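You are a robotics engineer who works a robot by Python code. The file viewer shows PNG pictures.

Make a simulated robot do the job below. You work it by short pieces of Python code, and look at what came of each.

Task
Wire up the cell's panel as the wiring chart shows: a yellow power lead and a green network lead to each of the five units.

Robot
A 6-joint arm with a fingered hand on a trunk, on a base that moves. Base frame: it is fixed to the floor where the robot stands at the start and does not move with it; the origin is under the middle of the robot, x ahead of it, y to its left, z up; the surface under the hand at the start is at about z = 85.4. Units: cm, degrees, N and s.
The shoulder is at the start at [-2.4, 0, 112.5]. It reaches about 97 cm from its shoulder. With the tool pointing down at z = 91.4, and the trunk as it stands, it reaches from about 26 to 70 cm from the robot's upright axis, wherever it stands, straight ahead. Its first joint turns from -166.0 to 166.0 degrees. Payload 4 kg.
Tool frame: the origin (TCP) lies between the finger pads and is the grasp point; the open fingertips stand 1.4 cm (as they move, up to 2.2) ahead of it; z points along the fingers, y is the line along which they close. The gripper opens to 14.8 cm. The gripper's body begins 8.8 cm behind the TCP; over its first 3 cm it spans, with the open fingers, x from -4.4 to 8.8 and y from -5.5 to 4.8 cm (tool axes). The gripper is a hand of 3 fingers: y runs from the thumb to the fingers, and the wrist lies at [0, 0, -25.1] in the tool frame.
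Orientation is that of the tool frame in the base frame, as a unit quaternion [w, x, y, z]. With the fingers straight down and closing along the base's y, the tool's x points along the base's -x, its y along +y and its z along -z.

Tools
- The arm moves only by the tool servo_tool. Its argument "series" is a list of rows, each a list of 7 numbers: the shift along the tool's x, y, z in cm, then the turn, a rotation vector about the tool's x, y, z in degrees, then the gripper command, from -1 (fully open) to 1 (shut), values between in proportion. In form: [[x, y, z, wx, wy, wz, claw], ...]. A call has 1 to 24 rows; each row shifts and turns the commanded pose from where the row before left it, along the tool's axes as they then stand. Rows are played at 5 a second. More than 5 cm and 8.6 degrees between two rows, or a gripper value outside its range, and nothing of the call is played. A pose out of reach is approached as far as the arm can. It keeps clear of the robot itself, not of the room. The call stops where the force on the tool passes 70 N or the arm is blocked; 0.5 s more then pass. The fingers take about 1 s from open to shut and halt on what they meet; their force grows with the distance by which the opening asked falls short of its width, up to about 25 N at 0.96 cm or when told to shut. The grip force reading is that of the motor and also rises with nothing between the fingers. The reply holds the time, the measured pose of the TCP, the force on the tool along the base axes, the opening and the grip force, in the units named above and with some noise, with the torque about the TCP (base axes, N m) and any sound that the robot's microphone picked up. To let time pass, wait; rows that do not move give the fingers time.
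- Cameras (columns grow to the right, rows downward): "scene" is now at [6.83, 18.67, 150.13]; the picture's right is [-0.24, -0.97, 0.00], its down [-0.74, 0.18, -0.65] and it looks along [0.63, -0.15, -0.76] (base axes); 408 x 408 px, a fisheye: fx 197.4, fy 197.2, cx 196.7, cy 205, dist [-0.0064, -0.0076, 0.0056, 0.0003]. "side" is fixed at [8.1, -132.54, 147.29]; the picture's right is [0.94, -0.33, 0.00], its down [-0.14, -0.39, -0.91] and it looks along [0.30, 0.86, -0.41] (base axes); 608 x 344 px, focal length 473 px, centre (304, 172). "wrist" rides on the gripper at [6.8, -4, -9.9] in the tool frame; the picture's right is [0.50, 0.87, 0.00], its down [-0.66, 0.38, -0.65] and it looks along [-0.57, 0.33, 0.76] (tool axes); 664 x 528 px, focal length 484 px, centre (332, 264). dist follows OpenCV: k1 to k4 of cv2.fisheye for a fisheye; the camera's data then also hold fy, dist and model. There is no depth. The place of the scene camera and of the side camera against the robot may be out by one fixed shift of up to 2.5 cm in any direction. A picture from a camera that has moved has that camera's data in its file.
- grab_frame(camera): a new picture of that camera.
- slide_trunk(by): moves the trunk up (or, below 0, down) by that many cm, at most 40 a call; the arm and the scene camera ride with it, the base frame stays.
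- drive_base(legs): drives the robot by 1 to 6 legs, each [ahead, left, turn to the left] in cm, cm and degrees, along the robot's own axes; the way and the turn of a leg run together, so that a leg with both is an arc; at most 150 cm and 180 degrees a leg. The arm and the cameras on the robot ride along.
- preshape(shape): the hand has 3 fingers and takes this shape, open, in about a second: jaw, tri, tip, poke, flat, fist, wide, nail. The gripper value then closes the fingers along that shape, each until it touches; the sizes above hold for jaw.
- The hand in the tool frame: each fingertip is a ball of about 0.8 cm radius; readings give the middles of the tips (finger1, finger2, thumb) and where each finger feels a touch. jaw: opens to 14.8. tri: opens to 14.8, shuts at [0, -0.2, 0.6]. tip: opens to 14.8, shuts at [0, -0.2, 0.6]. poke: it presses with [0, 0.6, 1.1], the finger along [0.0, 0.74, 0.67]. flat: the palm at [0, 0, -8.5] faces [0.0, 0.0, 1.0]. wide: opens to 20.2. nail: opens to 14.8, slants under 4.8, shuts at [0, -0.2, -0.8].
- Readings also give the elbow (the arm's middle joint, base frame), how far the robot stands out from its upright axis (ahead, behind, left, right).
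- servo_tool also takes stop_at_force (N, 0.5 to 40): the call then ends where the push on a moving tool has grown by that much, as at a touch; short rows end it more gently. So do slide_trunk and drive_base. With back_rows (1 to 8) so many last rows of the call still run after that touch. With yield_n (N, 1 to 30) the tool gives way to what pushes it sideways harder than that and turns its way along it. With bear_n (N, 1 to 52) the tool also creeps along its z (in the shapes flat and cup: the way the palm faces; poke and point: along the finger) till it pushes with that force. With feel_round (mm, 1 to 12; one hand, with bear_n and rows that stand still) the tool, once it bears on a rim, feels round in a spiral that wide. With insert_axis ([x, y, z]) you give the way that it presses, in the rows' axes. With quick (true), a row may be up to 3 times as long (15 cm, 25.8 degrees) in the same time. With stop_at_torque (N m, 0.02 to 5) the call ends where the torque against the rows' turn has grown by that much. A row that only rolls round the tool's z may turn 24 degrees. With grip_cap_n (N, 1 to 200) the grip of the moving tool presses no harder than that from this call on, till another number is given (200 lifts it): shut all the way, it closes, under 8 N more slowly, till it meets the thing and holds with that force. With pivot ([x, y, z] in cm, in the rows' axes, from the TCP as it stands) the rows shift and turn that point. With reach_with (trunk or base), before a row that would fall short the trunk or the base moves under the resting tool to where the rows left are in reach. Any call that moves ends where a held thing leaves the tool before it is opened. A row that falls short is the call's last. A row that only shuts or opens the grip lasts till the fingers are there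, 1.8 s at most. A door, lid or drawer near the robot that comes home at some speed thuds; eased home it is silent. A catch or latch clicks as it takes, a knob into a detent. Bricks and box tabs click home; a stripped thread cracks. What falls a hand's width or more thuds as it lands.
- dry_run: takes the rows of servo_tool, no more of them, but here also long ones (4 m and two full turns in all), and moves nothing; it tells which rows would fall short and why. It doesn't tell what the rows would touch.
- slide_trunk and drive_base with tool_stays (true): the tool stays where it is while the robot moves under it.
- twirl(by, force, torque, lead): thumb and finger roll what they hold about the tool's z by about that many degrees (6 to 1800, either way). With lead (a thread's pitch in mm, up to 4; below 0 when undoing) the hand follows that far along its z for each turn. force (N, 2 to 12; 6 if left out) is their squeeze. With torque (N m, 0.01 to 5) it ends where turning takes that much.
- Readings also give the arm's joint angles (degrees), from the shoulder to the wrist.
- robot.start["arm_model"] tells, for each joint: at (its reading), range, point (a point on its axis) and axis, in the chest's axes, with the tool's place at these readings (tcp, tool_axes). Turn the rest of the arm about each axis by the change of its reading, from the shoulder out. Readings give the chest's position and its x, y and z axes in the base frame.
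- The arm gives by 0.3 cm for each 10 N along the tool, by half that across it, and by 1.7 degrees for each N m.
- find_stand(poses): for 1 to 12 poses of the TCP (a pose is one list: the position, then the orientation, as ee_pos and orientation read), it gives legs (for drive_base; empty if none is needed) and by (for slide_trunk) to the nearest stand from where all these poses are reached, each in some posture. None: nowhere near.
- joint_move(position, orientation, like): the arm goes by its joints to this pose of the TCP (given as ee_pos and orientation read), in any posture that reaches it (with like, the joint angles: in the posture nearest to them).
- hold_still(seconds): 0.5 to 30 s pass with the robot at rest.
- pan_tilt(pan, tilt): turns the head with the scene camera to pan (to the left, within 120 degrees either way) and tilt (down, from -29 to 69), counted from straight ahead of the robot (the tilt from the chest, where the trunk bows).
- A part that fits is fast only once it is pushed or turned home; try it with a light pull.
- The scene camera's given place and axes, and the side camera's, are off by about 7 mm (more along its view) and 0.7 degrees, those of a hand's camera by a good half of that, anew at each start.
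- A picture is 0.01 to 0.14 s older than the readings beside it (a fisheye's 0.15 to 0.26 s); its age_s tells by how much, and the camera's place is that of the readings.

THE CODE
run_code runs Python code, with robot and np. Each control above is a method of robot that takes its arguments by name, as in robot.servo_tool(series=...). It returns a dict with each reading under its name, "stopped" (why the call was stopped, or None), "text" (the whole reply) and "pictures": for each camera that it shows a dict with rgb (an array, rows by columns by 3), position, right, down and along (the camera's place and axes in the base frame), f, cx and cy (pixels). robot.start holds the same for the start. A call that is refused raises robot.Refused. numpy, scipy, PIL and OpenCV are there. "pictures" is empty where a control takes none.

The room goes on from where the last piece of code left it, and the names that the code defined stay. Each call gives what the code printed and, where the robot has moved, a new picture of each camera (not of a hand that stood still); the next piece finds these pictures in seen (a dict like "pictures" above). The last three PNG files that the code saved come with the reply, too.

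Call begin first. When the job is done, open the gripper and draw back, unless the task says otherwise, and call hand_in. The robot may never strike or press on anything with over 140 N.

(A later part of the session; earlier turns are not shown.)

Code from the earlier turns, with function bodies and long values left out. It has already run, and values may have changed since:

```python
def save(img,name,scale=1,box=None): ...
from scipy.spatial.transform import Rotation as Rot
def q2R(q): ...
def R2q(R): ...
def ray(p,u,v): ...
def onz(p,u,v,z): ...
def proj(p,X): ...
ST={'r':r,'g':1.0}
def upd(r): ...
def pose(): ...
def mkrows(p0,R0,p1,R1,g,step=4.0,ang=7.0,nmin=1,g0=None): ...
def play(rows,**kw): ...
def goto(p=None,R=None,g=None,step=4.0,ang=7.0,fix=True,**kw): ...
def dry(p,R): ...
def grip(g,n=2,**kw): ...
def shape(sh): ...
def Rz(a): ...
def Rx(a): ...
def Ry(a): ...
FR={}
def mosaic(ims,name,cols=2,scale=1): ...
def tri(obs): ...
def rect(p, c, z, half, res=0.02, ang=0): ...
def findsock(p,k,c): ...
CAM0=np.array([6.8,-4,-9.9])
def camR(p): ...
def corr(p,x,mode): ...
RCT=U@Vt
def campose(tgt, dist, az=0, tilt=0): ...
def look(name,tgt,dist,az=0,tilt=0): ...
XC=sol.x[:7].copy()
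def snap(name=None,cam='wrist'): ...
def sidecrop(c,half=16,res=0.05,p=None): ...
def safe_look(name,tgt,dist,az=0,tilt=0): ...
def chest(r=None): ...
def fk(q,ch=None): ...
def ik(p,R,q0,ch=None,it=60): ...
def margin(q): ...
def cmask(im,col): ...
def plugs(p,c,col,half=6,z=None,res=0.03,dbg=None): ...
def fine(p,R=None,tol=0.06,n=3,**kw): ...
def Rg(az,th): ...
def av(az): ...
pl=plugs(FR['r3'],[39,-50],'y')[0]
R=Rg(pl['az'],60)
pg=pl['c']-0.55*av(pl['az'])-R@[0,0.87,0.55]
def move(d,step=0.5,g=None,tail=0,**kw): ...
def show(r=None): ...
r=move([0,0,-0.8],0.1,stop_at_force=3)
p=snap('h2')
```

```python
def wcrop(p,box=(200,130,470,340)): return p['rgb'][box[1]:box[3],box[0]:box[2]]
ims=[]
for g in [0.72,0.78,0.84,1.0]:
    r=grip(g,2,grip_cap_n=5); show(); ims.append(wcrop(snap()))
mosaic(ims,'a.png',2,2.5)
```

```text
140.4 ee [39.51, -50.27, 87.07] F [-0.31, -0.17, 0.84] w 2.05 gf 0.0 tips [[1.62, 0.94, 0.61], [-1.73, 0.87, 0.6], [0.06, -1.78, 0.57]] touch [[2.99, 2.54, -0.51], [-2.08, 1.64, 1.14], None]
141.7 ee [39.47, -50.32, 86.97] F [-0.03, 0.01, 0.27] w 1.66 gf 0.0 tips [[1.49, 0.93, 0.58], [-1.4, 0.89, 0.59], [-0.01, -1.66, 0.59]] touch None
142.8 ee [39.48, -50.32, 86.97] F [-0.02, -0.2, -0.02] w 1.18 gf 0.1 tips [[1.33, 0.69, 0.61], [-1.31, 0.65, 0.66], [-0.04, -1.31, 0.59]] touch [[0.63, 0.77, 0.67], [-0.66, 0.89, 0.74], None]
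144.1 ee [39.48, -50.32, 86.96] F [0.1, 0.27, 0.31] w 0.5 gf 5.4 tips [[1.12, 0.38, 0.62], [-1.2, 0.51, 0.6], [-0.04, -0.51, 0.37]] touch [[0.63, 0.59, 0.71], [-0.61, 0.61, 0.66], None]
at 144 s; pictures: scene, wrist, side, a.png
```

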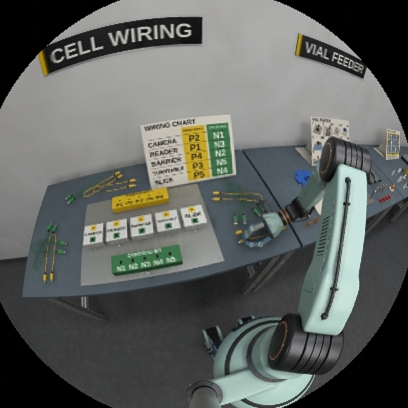

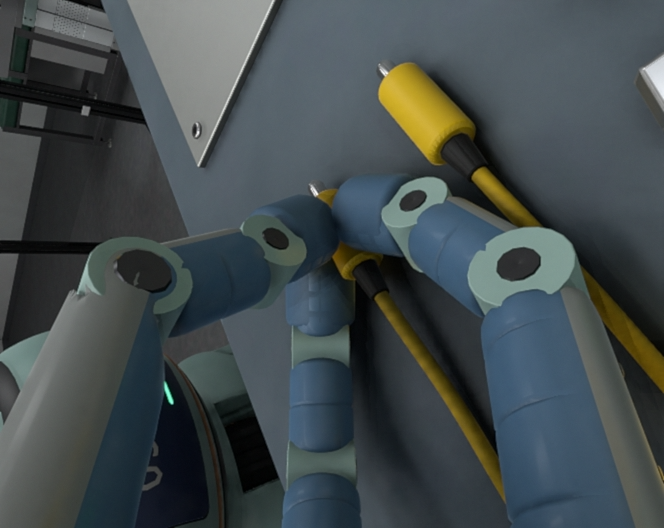

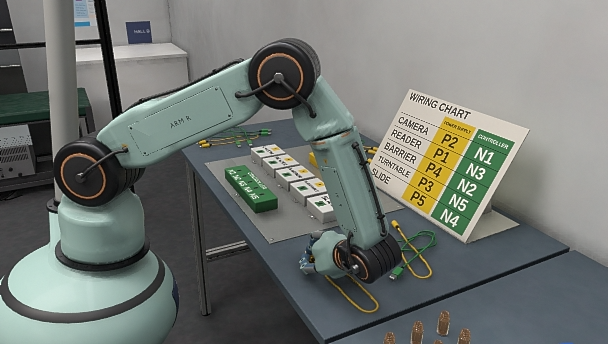

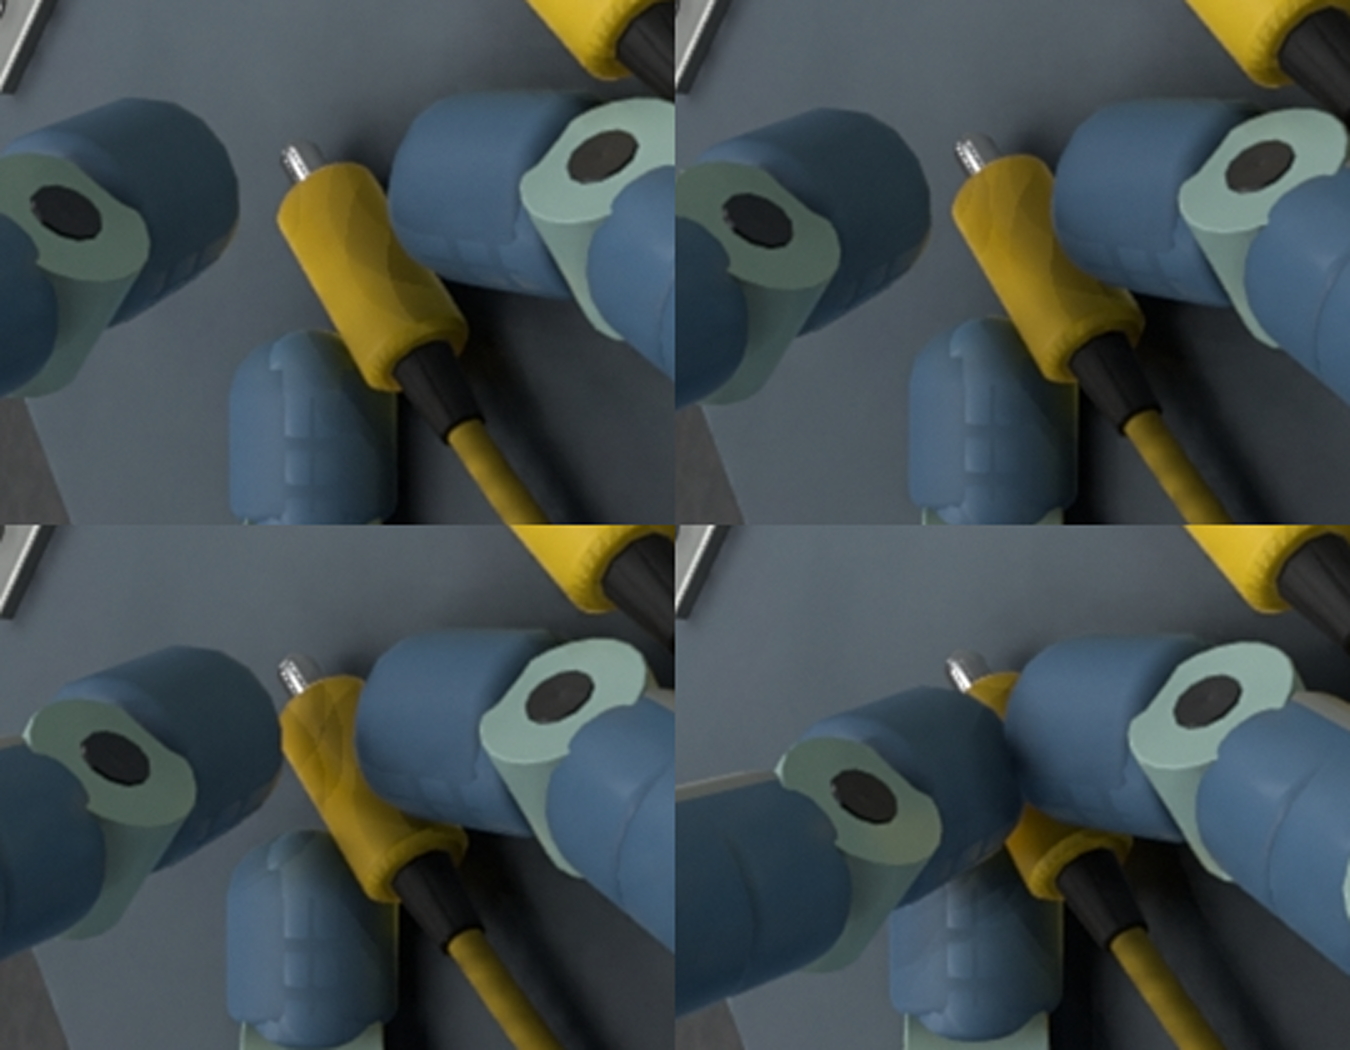

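```python
ims=[]
move([0,0,1.5],0.5,tail=1); show(); ims.append(wcrop(snap()))
move([0,0,3],0.8,tail=1); show(); ims.append(wcrop(snap()))
r=grip(1.0,3,grip_cap_n=12); show(); ims.append(wcrop(snap()))
r=grip(1.0,3,grip_cap_n=25); show(); ims.append(wcrop(snap()))
mosaic(ims,'a.png',2,2.5)
```

```text
145.2 ee [39.53, -50.24, 88.44] F [0.4, -0.3, 0.2] w 0.5 gf 4.9 tips [[1.12, 0.38, 0.62], [-1.2, 0.51, 0.6], [-0.04, -0.51, 0.37]] touch [[0.6, 0.59, 0.7], [-0.59, 0.67, 0.78], None]
146.4 ee [39.58, -50.14, 91.5] F [0.6, 1.1, 0.0] w 0.5 gf 4.7 tips [[1.12, 0.38, 0.62], [-1.2, 0.51, 0.6], [-0.04, -0.51, 0.37]] touch [[0.61, 0.59, 0.8], [-0.63, 0.62, 0.72], None]
STOPPED: stopped in row 3: the held thing left the tool; the commanded pose is now the measured one
147.4 ee [39.56, -50.13, 91.5] F [-0.04, 0.03, -0.04] w 0.0 gf 0.0 tips [[1.0, 0.52, 0.75], [-1.06, 0.5, 0.62], [-0.07, -0.4, 0.63]] touch None
148.2 ee [39.56, -50.13, 91.5] F [-0.25, -0.01, -0.1] w 0.0 gf 24.6 tips [[0.51, 0.5, 0.59], [-0.6, 0.49, 0.6], [0.05, -0.33, 0.51]] touch None
at 148 s; pictures: scene, wrist, side, a.png
```

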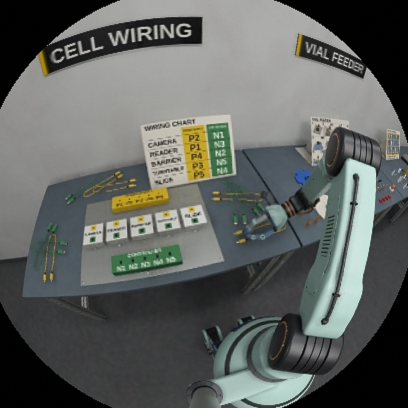

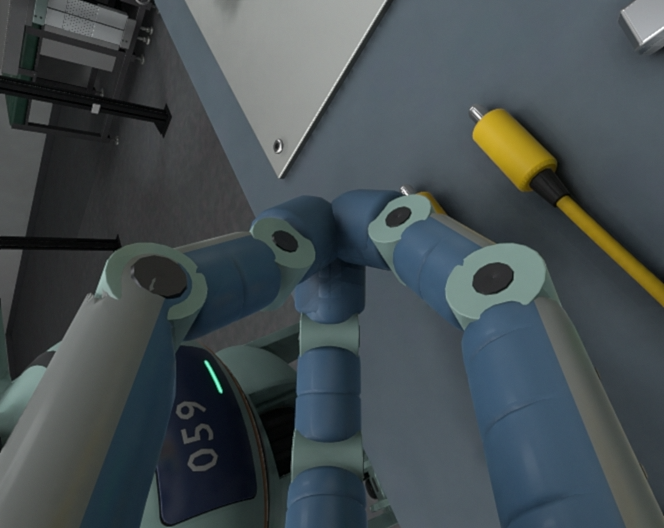

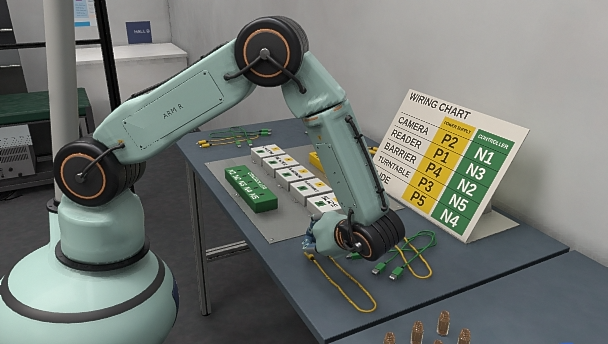

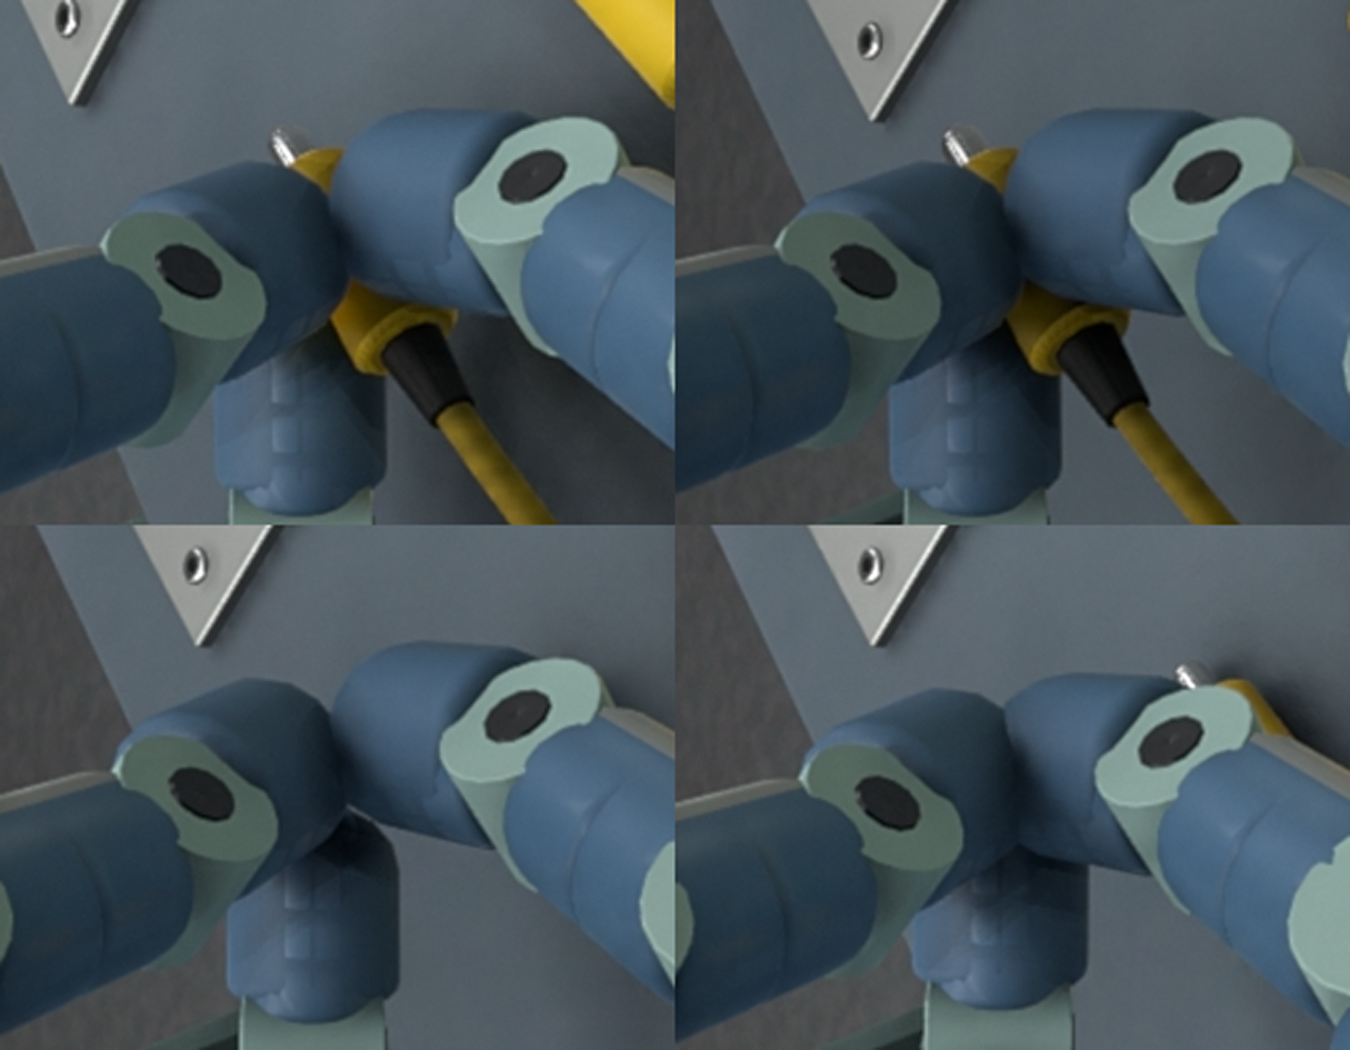

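```python
grip(0.6,grip_cap_n=5); move([0,0,5],2)
grip(-0.6)
safe_look('r3',[43,-49,86],26,30,-10)
pls=plugs(FR['r3'],[39,-50],'y',dbg='a.png',z=85.9); print(pls)
```

```text
r3 [45.52, -47.84, 99.0] [18.9, 7.8, 0.0, 132.7, 71.3, 23.1, 14.9]
[{'c': array([ 39.56, -49.13,  85.9 ]), 'az': 97.60832496111938, 'L': 2.69, 'W': 1.37}, {'c': array([ 43.3 , -48.76,  85.9 ]), 'az': 98.35041195590547, 'L': 2.7, 'W': 1.32}]
at 155 s; pictures: scene, wrist, side, a.png
```

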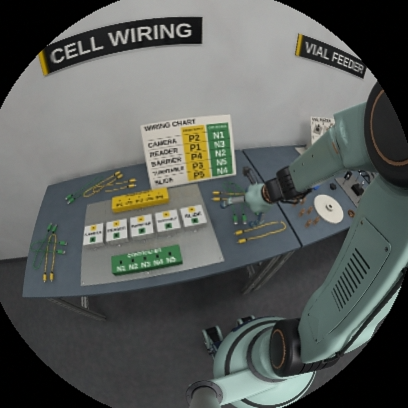

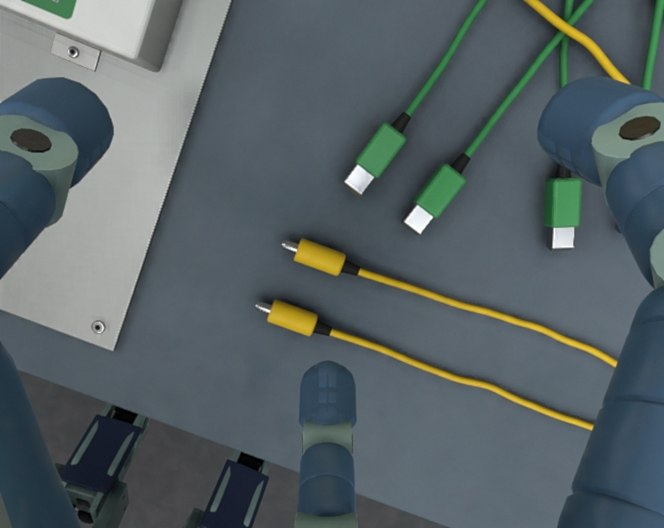

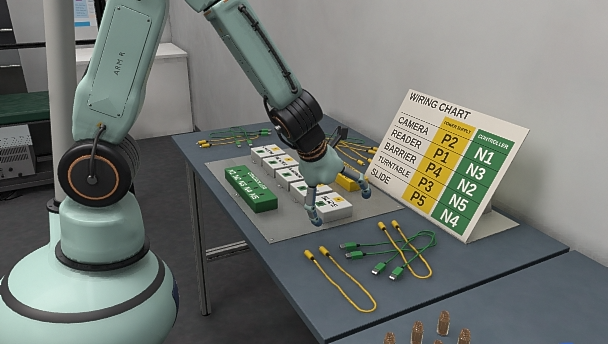

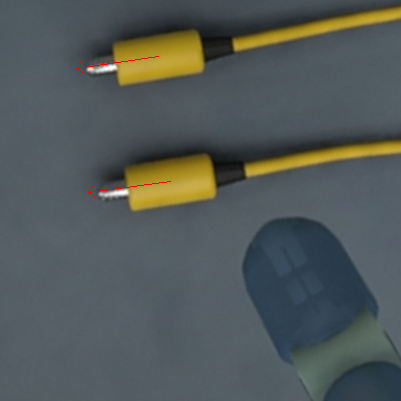

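```python
pl=pls[0]
R=Rg(pl['az'],60)
pg=pl['c']-0.45*av(pl['az'])-R@[0,0.7,0.6]; pg[2]=87.0
grip(0.68)
goto(pg+[0,0,6],R); fine(pg+[0,0,1.5],R); 
r=move([0,0,-1.4],0.2,stop_at_force=2.5); show()
ims=[wcrop(snap())]
move([0,0,-0.25],0.1,g=0.8,tail=2); show(); ims.append(wcrop(snap()))
move([0,0,-0.15],0.1,g=0.86,tail=2); show(); ims.append(wcrop(snap()))
move([0,0,-0.05],0.1,g=0.92,tail=2); show(); ims.append(wcrop(snap()))
mosaic(ims,'a.png',2,2.5)
```

```text
goto err 0.32269332961897496 0.43261440239685806
163.8 ee [39.56, -49.61, 87.18] F [0.4, 0.0, 1.1] w 2.24 gf 0.1 tips [[1.72, 1.05, 0.57], [-1.67, 0.99, 0.61], [0.06, -2.02, 0.56]] touch None
165.9 ee [39.62, -49.62, 86.87] F [0.26, 0.12, 1.8] w 1.52 gf 0.0 tips [[1.36, 0.79, 0.62], [-1.4, 0.81, 0.57], [-0.04, -1.54, 0.57]] touch [[1.68, 1.47, 1.08], [-2.74, 2.4, -0.41], None]
167.6 ee [39.56, -49.61, 86.79] F [-0.41, 0.35, 1.67] w 1.04 gf 0.1 tips [[1.37, 0.56, 0.63], [-1.31, 0.58, 0.65], [0.03, -1.29, 0.6]] touch [[1.0, 0.97, 0.95], [-0.81, 0.9, 0.84], None]
168.7 ee [39.63, -49.6, 86.57] F [0.04, -0.06, 0.3] w 0.89 gf 5.0 tips [[1.19, 0.43, 0.59], [-1.25, 0.4, 0.69], [0.01, -0.74, 0.37]] touch [[0.59, 0.46, 0.58], [-0.57, 0.52, 0.58], None]
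at 169 s; pictures: scene, wrist, side, a.png
```

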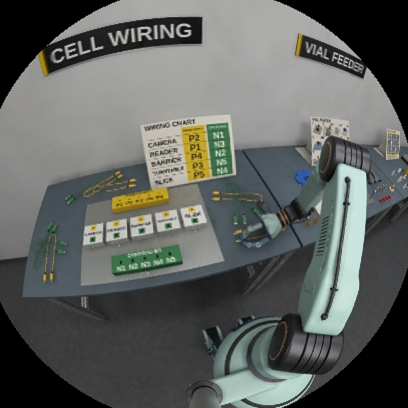

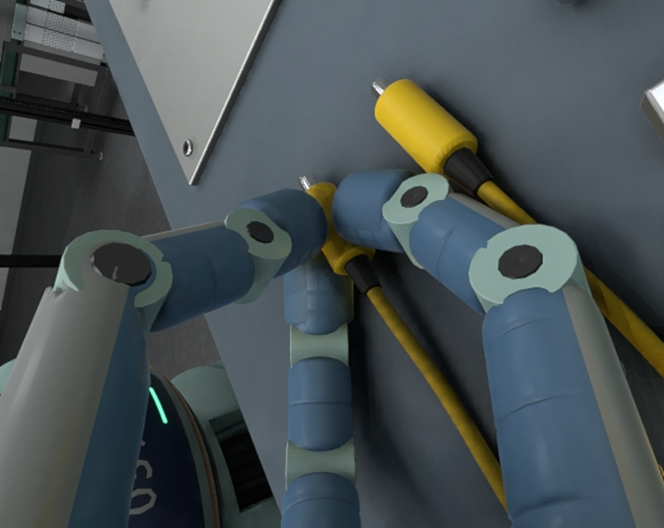

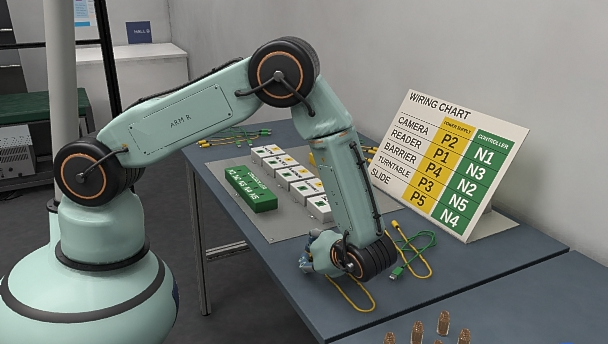

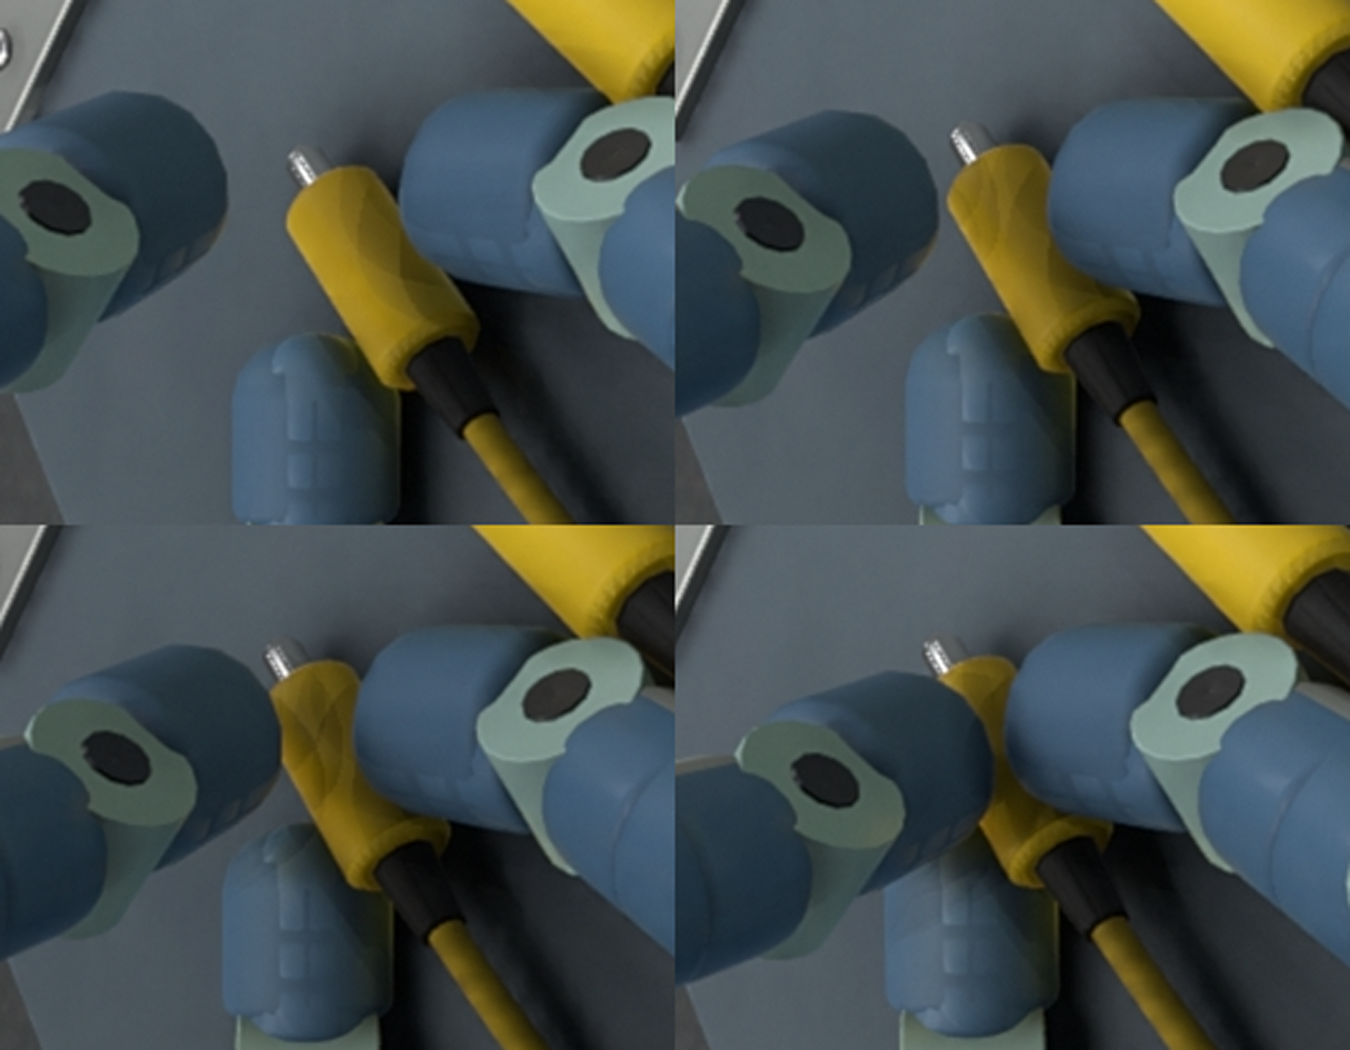

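```python
move([0,0,0.5],0.25,tail=1); show()
ims=[wcrop(snap())]
for cap,g in [(7,0.93),(9,0.95),(12,0.97)]:
    r=grip(g,4,grip_cap_n=cap); show(); ims.append(wcrop(snap()))
    if r['stopped']: break
mosaic(ims,'a.png',2,2.5)
```

```text
169.4 ee [39.75, -49.52, 87.22] F [0.1, -0.4, -1.0] w 0.89 gf 5.1 tips [[1.19, 0.43, 0.59], [-1.25, 0.4, 0.69], [0.01, -0.74, 0.37]] touch [[0.59, 0.51, 0.57], [-0.7, 0.49, 0.55], None]
170.7 ee [39.76, -49.52, 87.21] F [-0.21, -0.17, -0.24] w 0.9 gf 6.7 tips [[1.18, 0.31, 0.46], [-1.22, 0.22, 0.56], [-0.09, -0.77, 0.25]] touch [[0.54, 0.41, 0.68], [-0.5, 0.52, 0.54], [0.14, -0.12, 0.7]]
171.9 ee [39.76, -49.52, 87.21] F [0.01, 0.08, -0.07] w 0.85 gf 8.8 tips [[1.18, 0.31, 0.46], [-1.12, 0.34, 0.46], [0.01, -0.76, 0.26]] touch [[0.6, 0.42, 0.55], [-0.65, 0.46, 0.51], [-0.1, -0.1, 0.66]]
172.9 ee [39.76, -49.52, 87.21] F [0.03, 0.23, -0.17] w 0.88 gf 11.6 tips [[1.18, 0.31, 0.46], [-1.12, 0.34, 0.46], [0.0, -0.59, 0.33]] touch [[0.57, 0.34, 0.61], [-0.6, 0.49, 0.55], [0.0, -0.12, 0.57]]
at 173 s; pictures: scene, wrist, side, a.png
```

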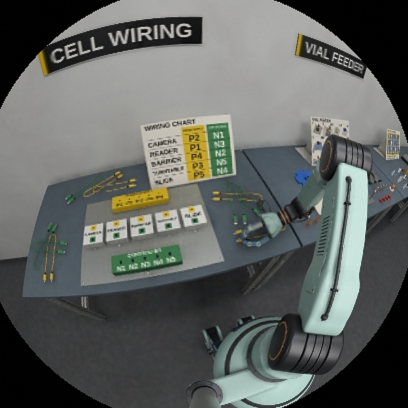

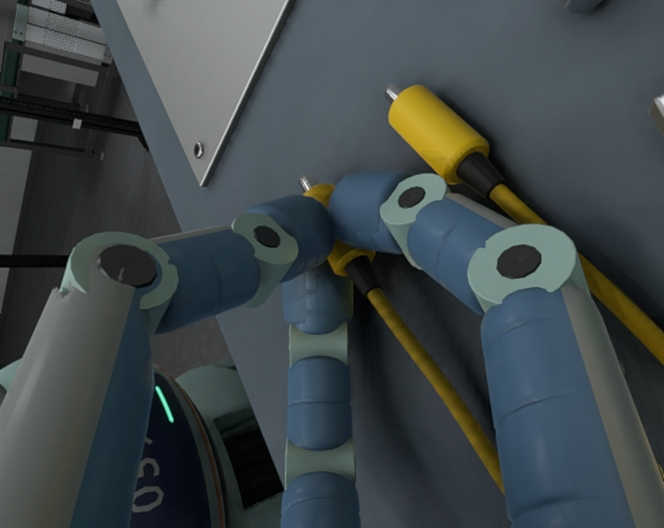

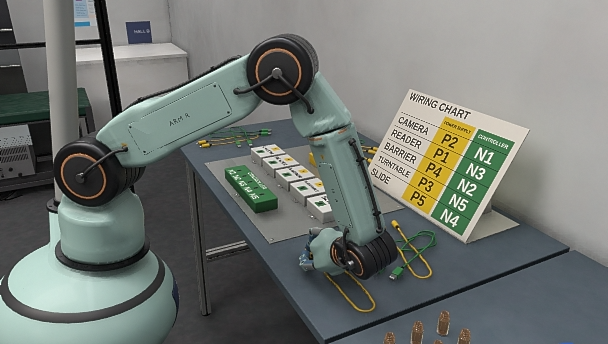

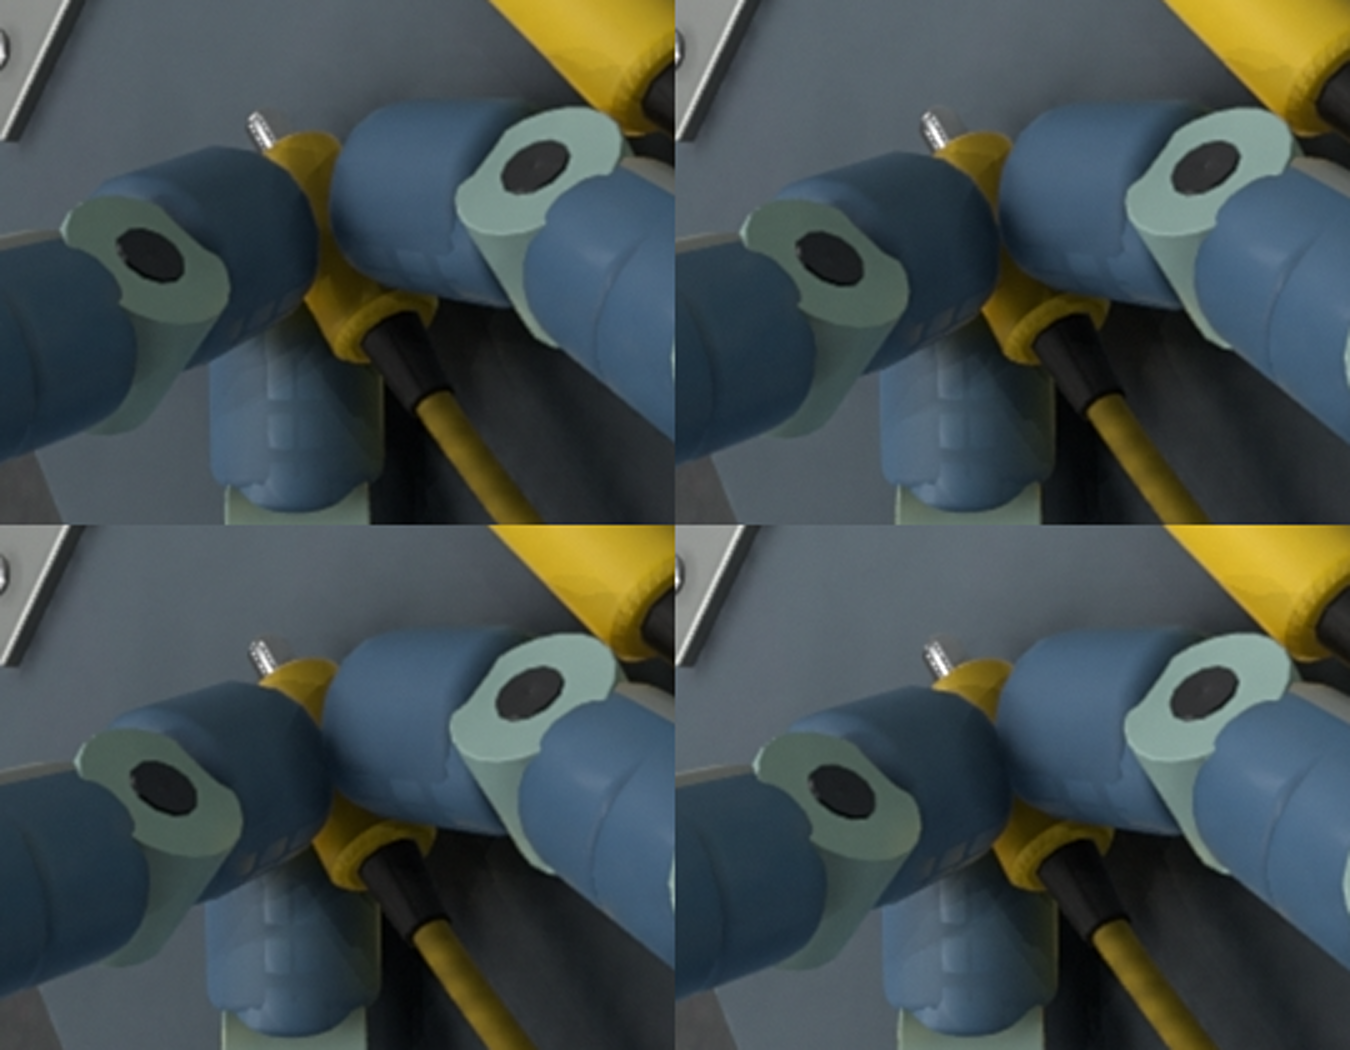

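```python
ims=[]
upd(robot.hold_still(seconds=8)); show(); ims.append(wcrop(snap()))
for cap,g in [(15,1.0),(19,1.0)]:
    r=grip(g,4,grip_cap_n=cap); show(); ims.append(wcrop(snap()))
    if r['stopped']: break
upd(robot.hold_still(seconds=8)); show(); ims.append(wcrop(snap()))
mosaic(ims,'a.png',2,2.5)
```

```text
180.9 ee [39.75, -49.52, 87.21] F [0.02, 0.03, -0.12] w 0.99 gf 12.2 tips [[1.1, 0.37, 0.51], [-1.11, 0.37, 0.49], [0.05, -0.63, 0.31]] touch [[0.64, 0.46, 0.6], [-0.64, 0.47, 0.65], [0.03, -0.14, 0.61]]
181.9 ee [39.76, -49.52, 87.21] F [0.0, -0.22, -0.22] w 0.87 gf 15.5 tips [[1.1, 0.37, 0.51], [-1.11, 0.37, 0.49], [-0.1, -0.66, 0.29]] touch [[0.56, 0.52, 0.64], [-0.64, 0.51, 0.59], [0.12, -0.06, 0.6]]
183.0 ee [39.75, -49.52, 87.21] F [0.0, -0.07, 0.12] w 0.86 gf 18.8 tips [[1.07, 0.2, 0.53], [-0.99, 0.3, 0.53], [0.01, -0.22, 0.11]] touch [[0.63, 0.43, 0.91], [-0.48, 0.52, 0.82], [-0.1, 0.21, 0.47]]
191.0 ee [39.75, -49.52, 87.21] F [-0.05, 0.08, -0.06] w 0.87 gf 19.2 tips [[0.98, 0.3, 0.49], [-0.99, 0.3, 0.53], [0.02, -0.28, 0.07]] touch [[0.59, 0.49, 0.89], [-0.45, 0.56, 0.82], [-0.16, 0.17, 0.41]]
at 191 s; pictures: scene, wrist, side, a.png
```

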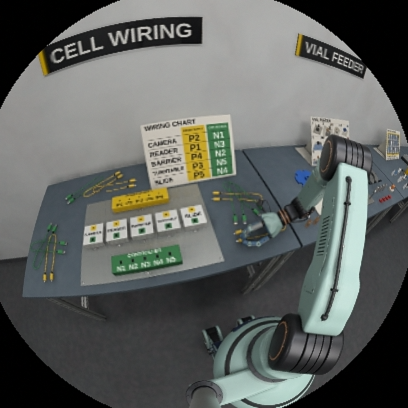

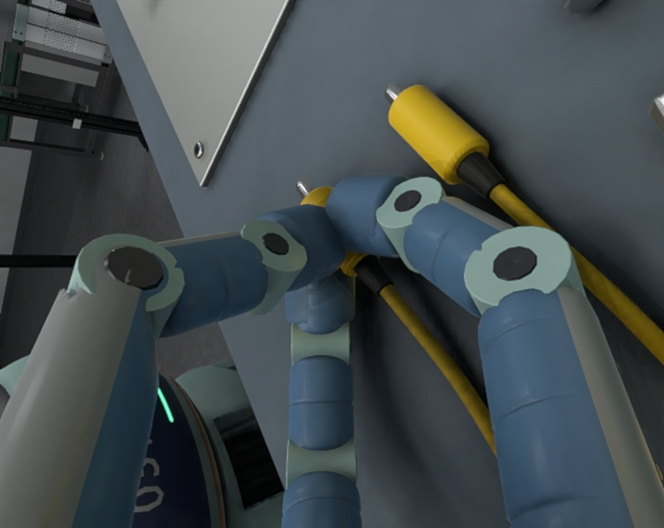

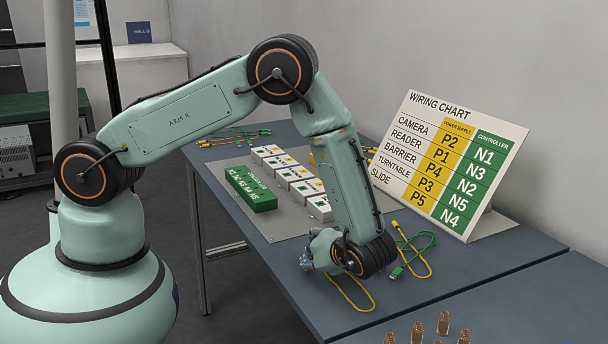

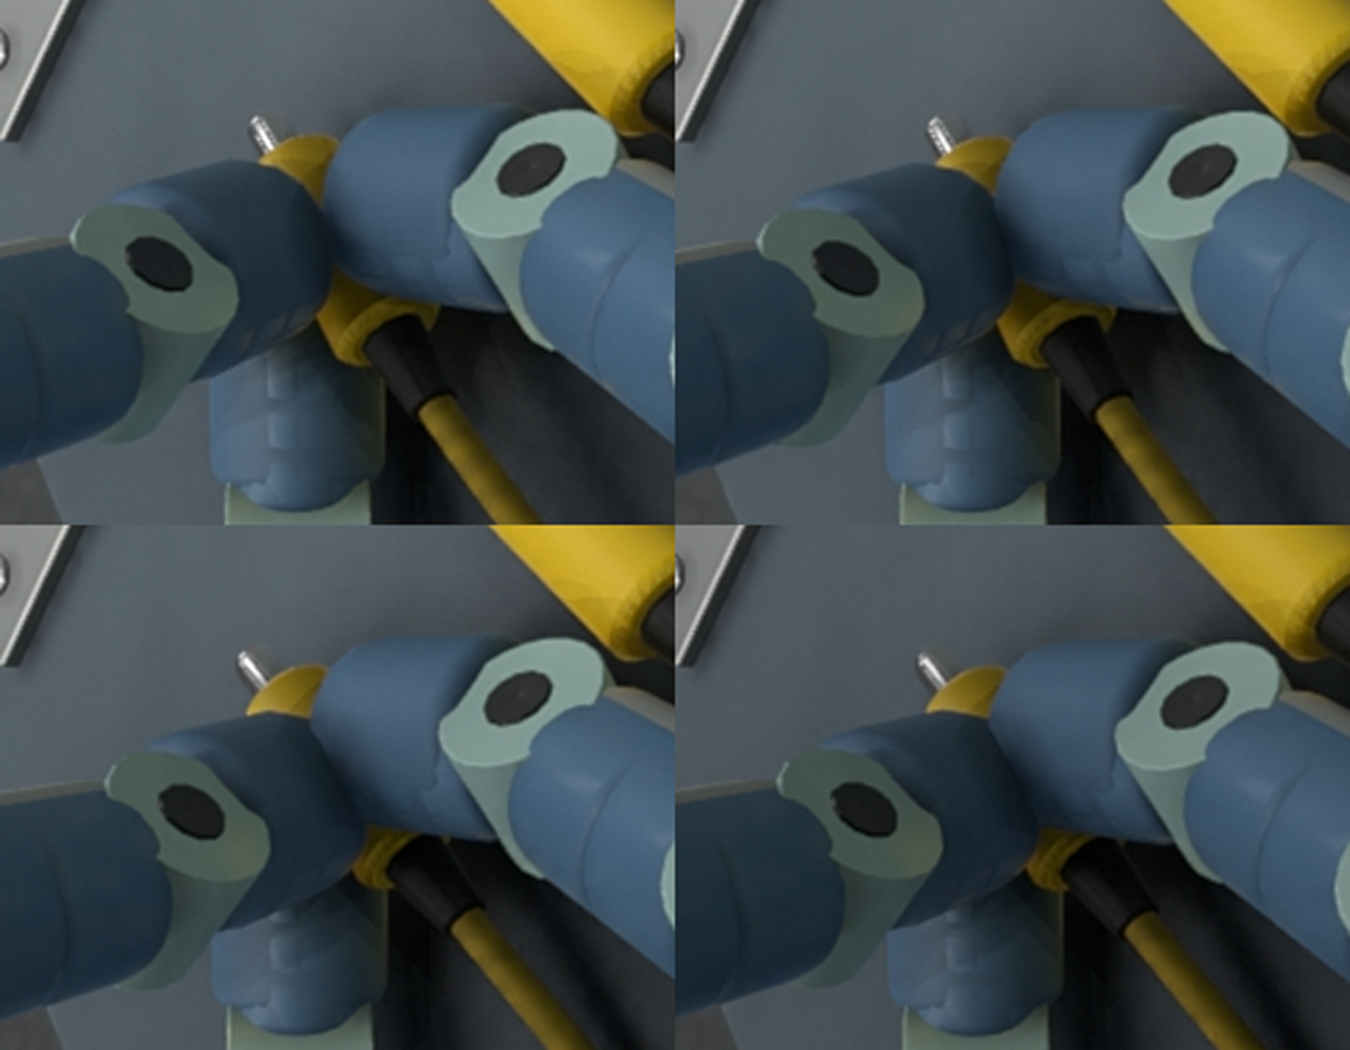

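```python
def still(n=3,**kw):
    r=play([[0,0,0,0,0,0,ST['g']]]*n,**kw); return np.array(r.get('mean force') or r['contact_force'])
def feel_down(fz=1.6,step=0.1,maxd=1.0,f0=0.0):
    d=0
    while d<maxd-1e-6:
        r=move([0,0,-step],step,tail=3); d+=step
        f=np.array(r.get('mean force') or r['contact_force'])
        if f[2]-f0>fz: return True,f
    return False,f
CAMP=CAM0+RCT@XC[:3]; CAMR=RCT@Rot.from_rotvec(XC[3:6]).as_matrix()
TC=dict(position=CAMP,right=CAMR[:,0],down=CAMR[:,1],along=CAMR[:,2],f=FR['r3']['f'],cx=332.,cy=264.)
def onx(u,v,x=0.0):
    d=ray(TC,u,v); return CAMP+d*(x-CAMP[0])/d[0]
move([0,0,-0.45],0.2); grip(0.66,grip_cap_n=5); move([0,0,6],1.5); grip(-0.6)
safe_look('r3',[43,-49,86],26,30,-10)
pls=plugs(FR['r3'],[39,-50],'y',z=85.85); print(pls)
def pick(pl,th=60,sf=-0.45,zs=85.2,g0=0.68,g1=0.8,cap=11,hover=6,col='y'):
    R=Rg(pl['az'],th)
    pg=pl['c']-(-sf)*av(pl['az'])-R@[0,0.55,0.58]; pg[2]=zs+0.85-(R@[0,0.85,0.58])[2]
    grip(g0,grip_cap_n=5)
    r=goto(pg+[0,0,hover],R)
    if r['stopped']: return
    fine(pg+[0,0,1.8],R)
    r=move([0,0,-1.6],0.3,stop_at_force=4); show()
    ST['pre']=snap()
    grip(g1,2)
    ok,f=feel_down(1.5,0.1,0.9); print('table',ok,f); show()
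    ims=[wcrop(ST['pre']),wcrop(snap())]
    move([0,0,-0.1],0.1,g=g1+0.06,tail=2); 
    move([0,0,-0.1],0.1,g=g1+0.12,tail=2); show(); ims.append(wcrop(snap()))
    r=grip(0.97,4,grip_cap_n=cap); show()
    r=move([0,0,0.8],0.3,tail=2); show(); ST['held']=snap(); ims.append(wcrop(ST['held']))
    mosaic(ims,'pick.png',2,2.5)
pick(pls[0])
```

```text
r3 [45.43, -47.65, 98.93] [18.3, 7.6, 0.0, 133.2, 72.5, 22.4, 14.0]
[{'c': array([ 39.64, -48.82,  85.85]), 'az': 97.86866515127625, 'L': 2.7, 'W': 1.36}, {'c': array([ 43.61, -48.63,  85.85]), 'az': 103.25260168105495, 'L': 2.68, 'W': 1.33}]
goto err 0.35916210115116093 0.22304638928692094
207.5 ee [39.67, -49.51, 87.39] F [-0.3, -0.3, 0.2] w 2.39 gf 0.1 tips [[1.75, 1.01, 0.67], [-1.73, 1.04, 0.61], [-0.05, -2.0, 0.59]] touch None
table True [ 0.21 -0.46  3.39]
214.7 ee [39.78, -49.59, 86.73] F [0.21, -0.46, 3.39] w 1.48 gf 0.2 tips [[1.41, 0.73, 0.6], [-1.32, 0.7, 0.44], [0.01, -1.52, 0.67]] touch [[1.1, 1.1, 0.9], [-2.82, 2.32, -0.41], None]
216.4 ee [39.77, -49.61, 86.6] F [0.22, -0.65, 1.41] w 1.41 gf 4.9 tips [[1.16, 0.43, 0.52], [-1.31, 0.35, 0.53], [0.02, -1.04, 0.27]] touch [[0.6, 0.42, 0.54], [-0.72, 0.53, 0.46], None]
217.7 ee [39.77, -49.59, 86.56] F [0.03, -0.1, -0.06] w 1.29 gf 11.4 tips [[1.05, 0.24, 0.41], [-1.2, 0.31, 0.37], [0.01, -0.7, 0.27]] touch [[0.56, 0.34, 0.54], [-0.74, 0.42, 0.5], [-0.03, -0.11, 0.51]]
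219.0 ee [39.71, -49.49, 87.4] F [-0.04, -0.08, -0.17] w 1.32 gf 11.5 tips [[1.05, 0.24, 0.41], [-1.2, 0.31, 0.37], [0.01, -0.7, 0.27]] touch [[0.61, 0.41, 0.54], [-0.65, 0.43, 0.48], [-0.02, -0.08, 0.58]]
at 219 s; pictures: scene, wrist, side, pick.png
```

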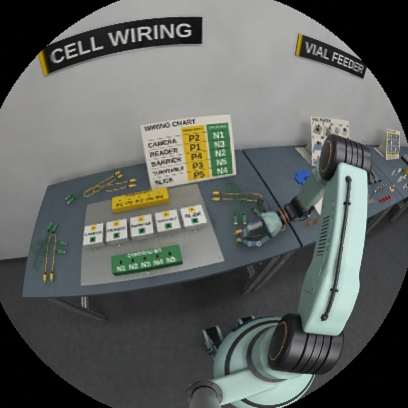

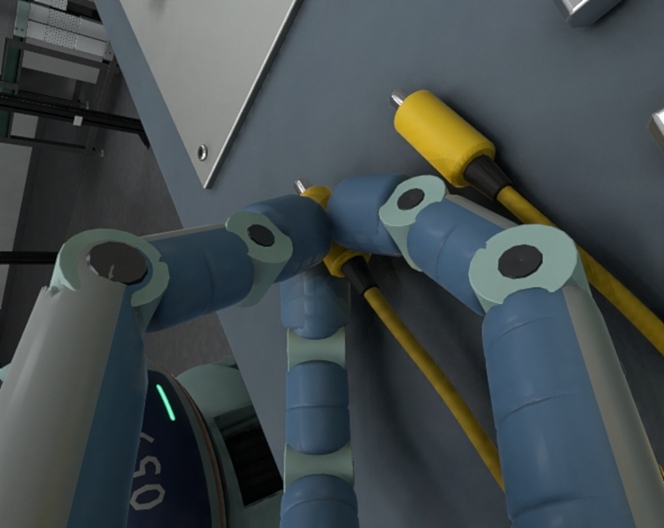

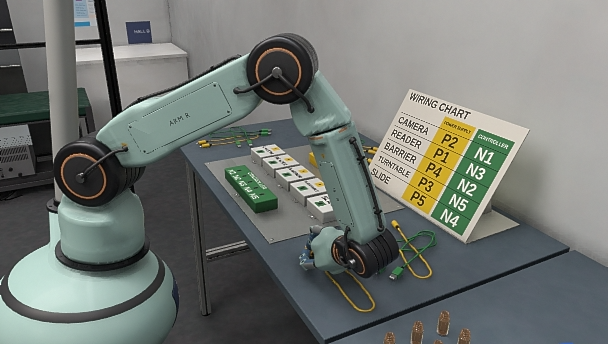

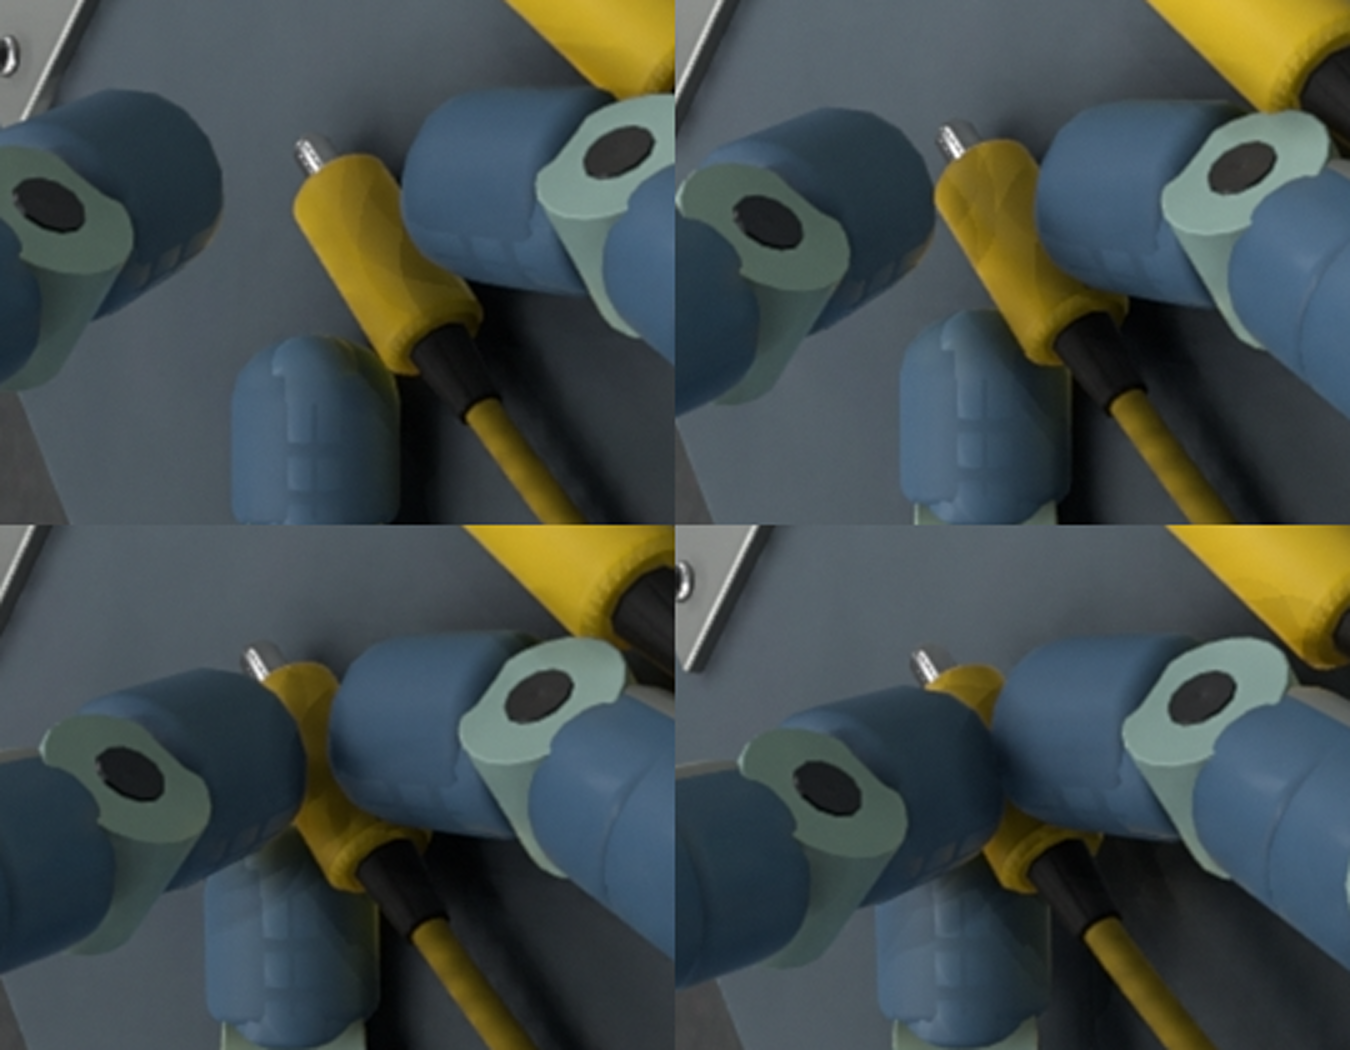

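```python
for x in [-0.2,0,0.2]:
    A=onx(299.5,183,x);B=onx(370,290,x); d=A-B
    print(x,A,B,np.linalg.norm(d),np.degrees(np.arctan2(d[2],-d[1])))
pre=ST['pre']
A=onx(200+308/2.5,130+148/2.5);B=onx(200+482/2.5,130+403/2.5);d=A-B;print('pre',A,B,np.linalg.norm(d),np.degrees(np.arctan2(d[2],-d[1])))
print('expected centre in tool at pre',pre['Ree'].T@(pls[0]['c']-pre['ee']))
im,X=rect(FR['r3'],pls[0]['c'],85.85,(1.5,3),0.005,ang=pls[0]['az']-90); save(im,'a.png')
pg_=plugs(FR['r3'],[50,-52],'g',z=86.3)[0]; im,X=rect(FR['r3'],pg_['c'],86.3,(1.5,3),0.005,ang=pg_['az']-90); save(im,'b.png')
save(ST['held']['rgb'],'c.png',6,(270,160,410,320))
```

```text
-0.2 [-0.2  -0.83  3.23] [-0.2   1.56 -0.39] 4.329038762519597 56.52692719453907
0 [ 0.   -0.91  2.88] [-0.    1.41 -0.64] 4.214320028772292 56.52692719453907
0.2 [ 0.2  -1.    2.53] [ 0.2   1.27 -0.89] 4.099601295024983 56.52692719453906
pre [ 0.   -0.09  3.17] [ 0.    2.19 -0.29] 4.143237438742622 56.702437643719485
expected centre in tool at pre [0.05 0.99 1.37]
at 219 s; pictures: a.png, b.png, c.png
```

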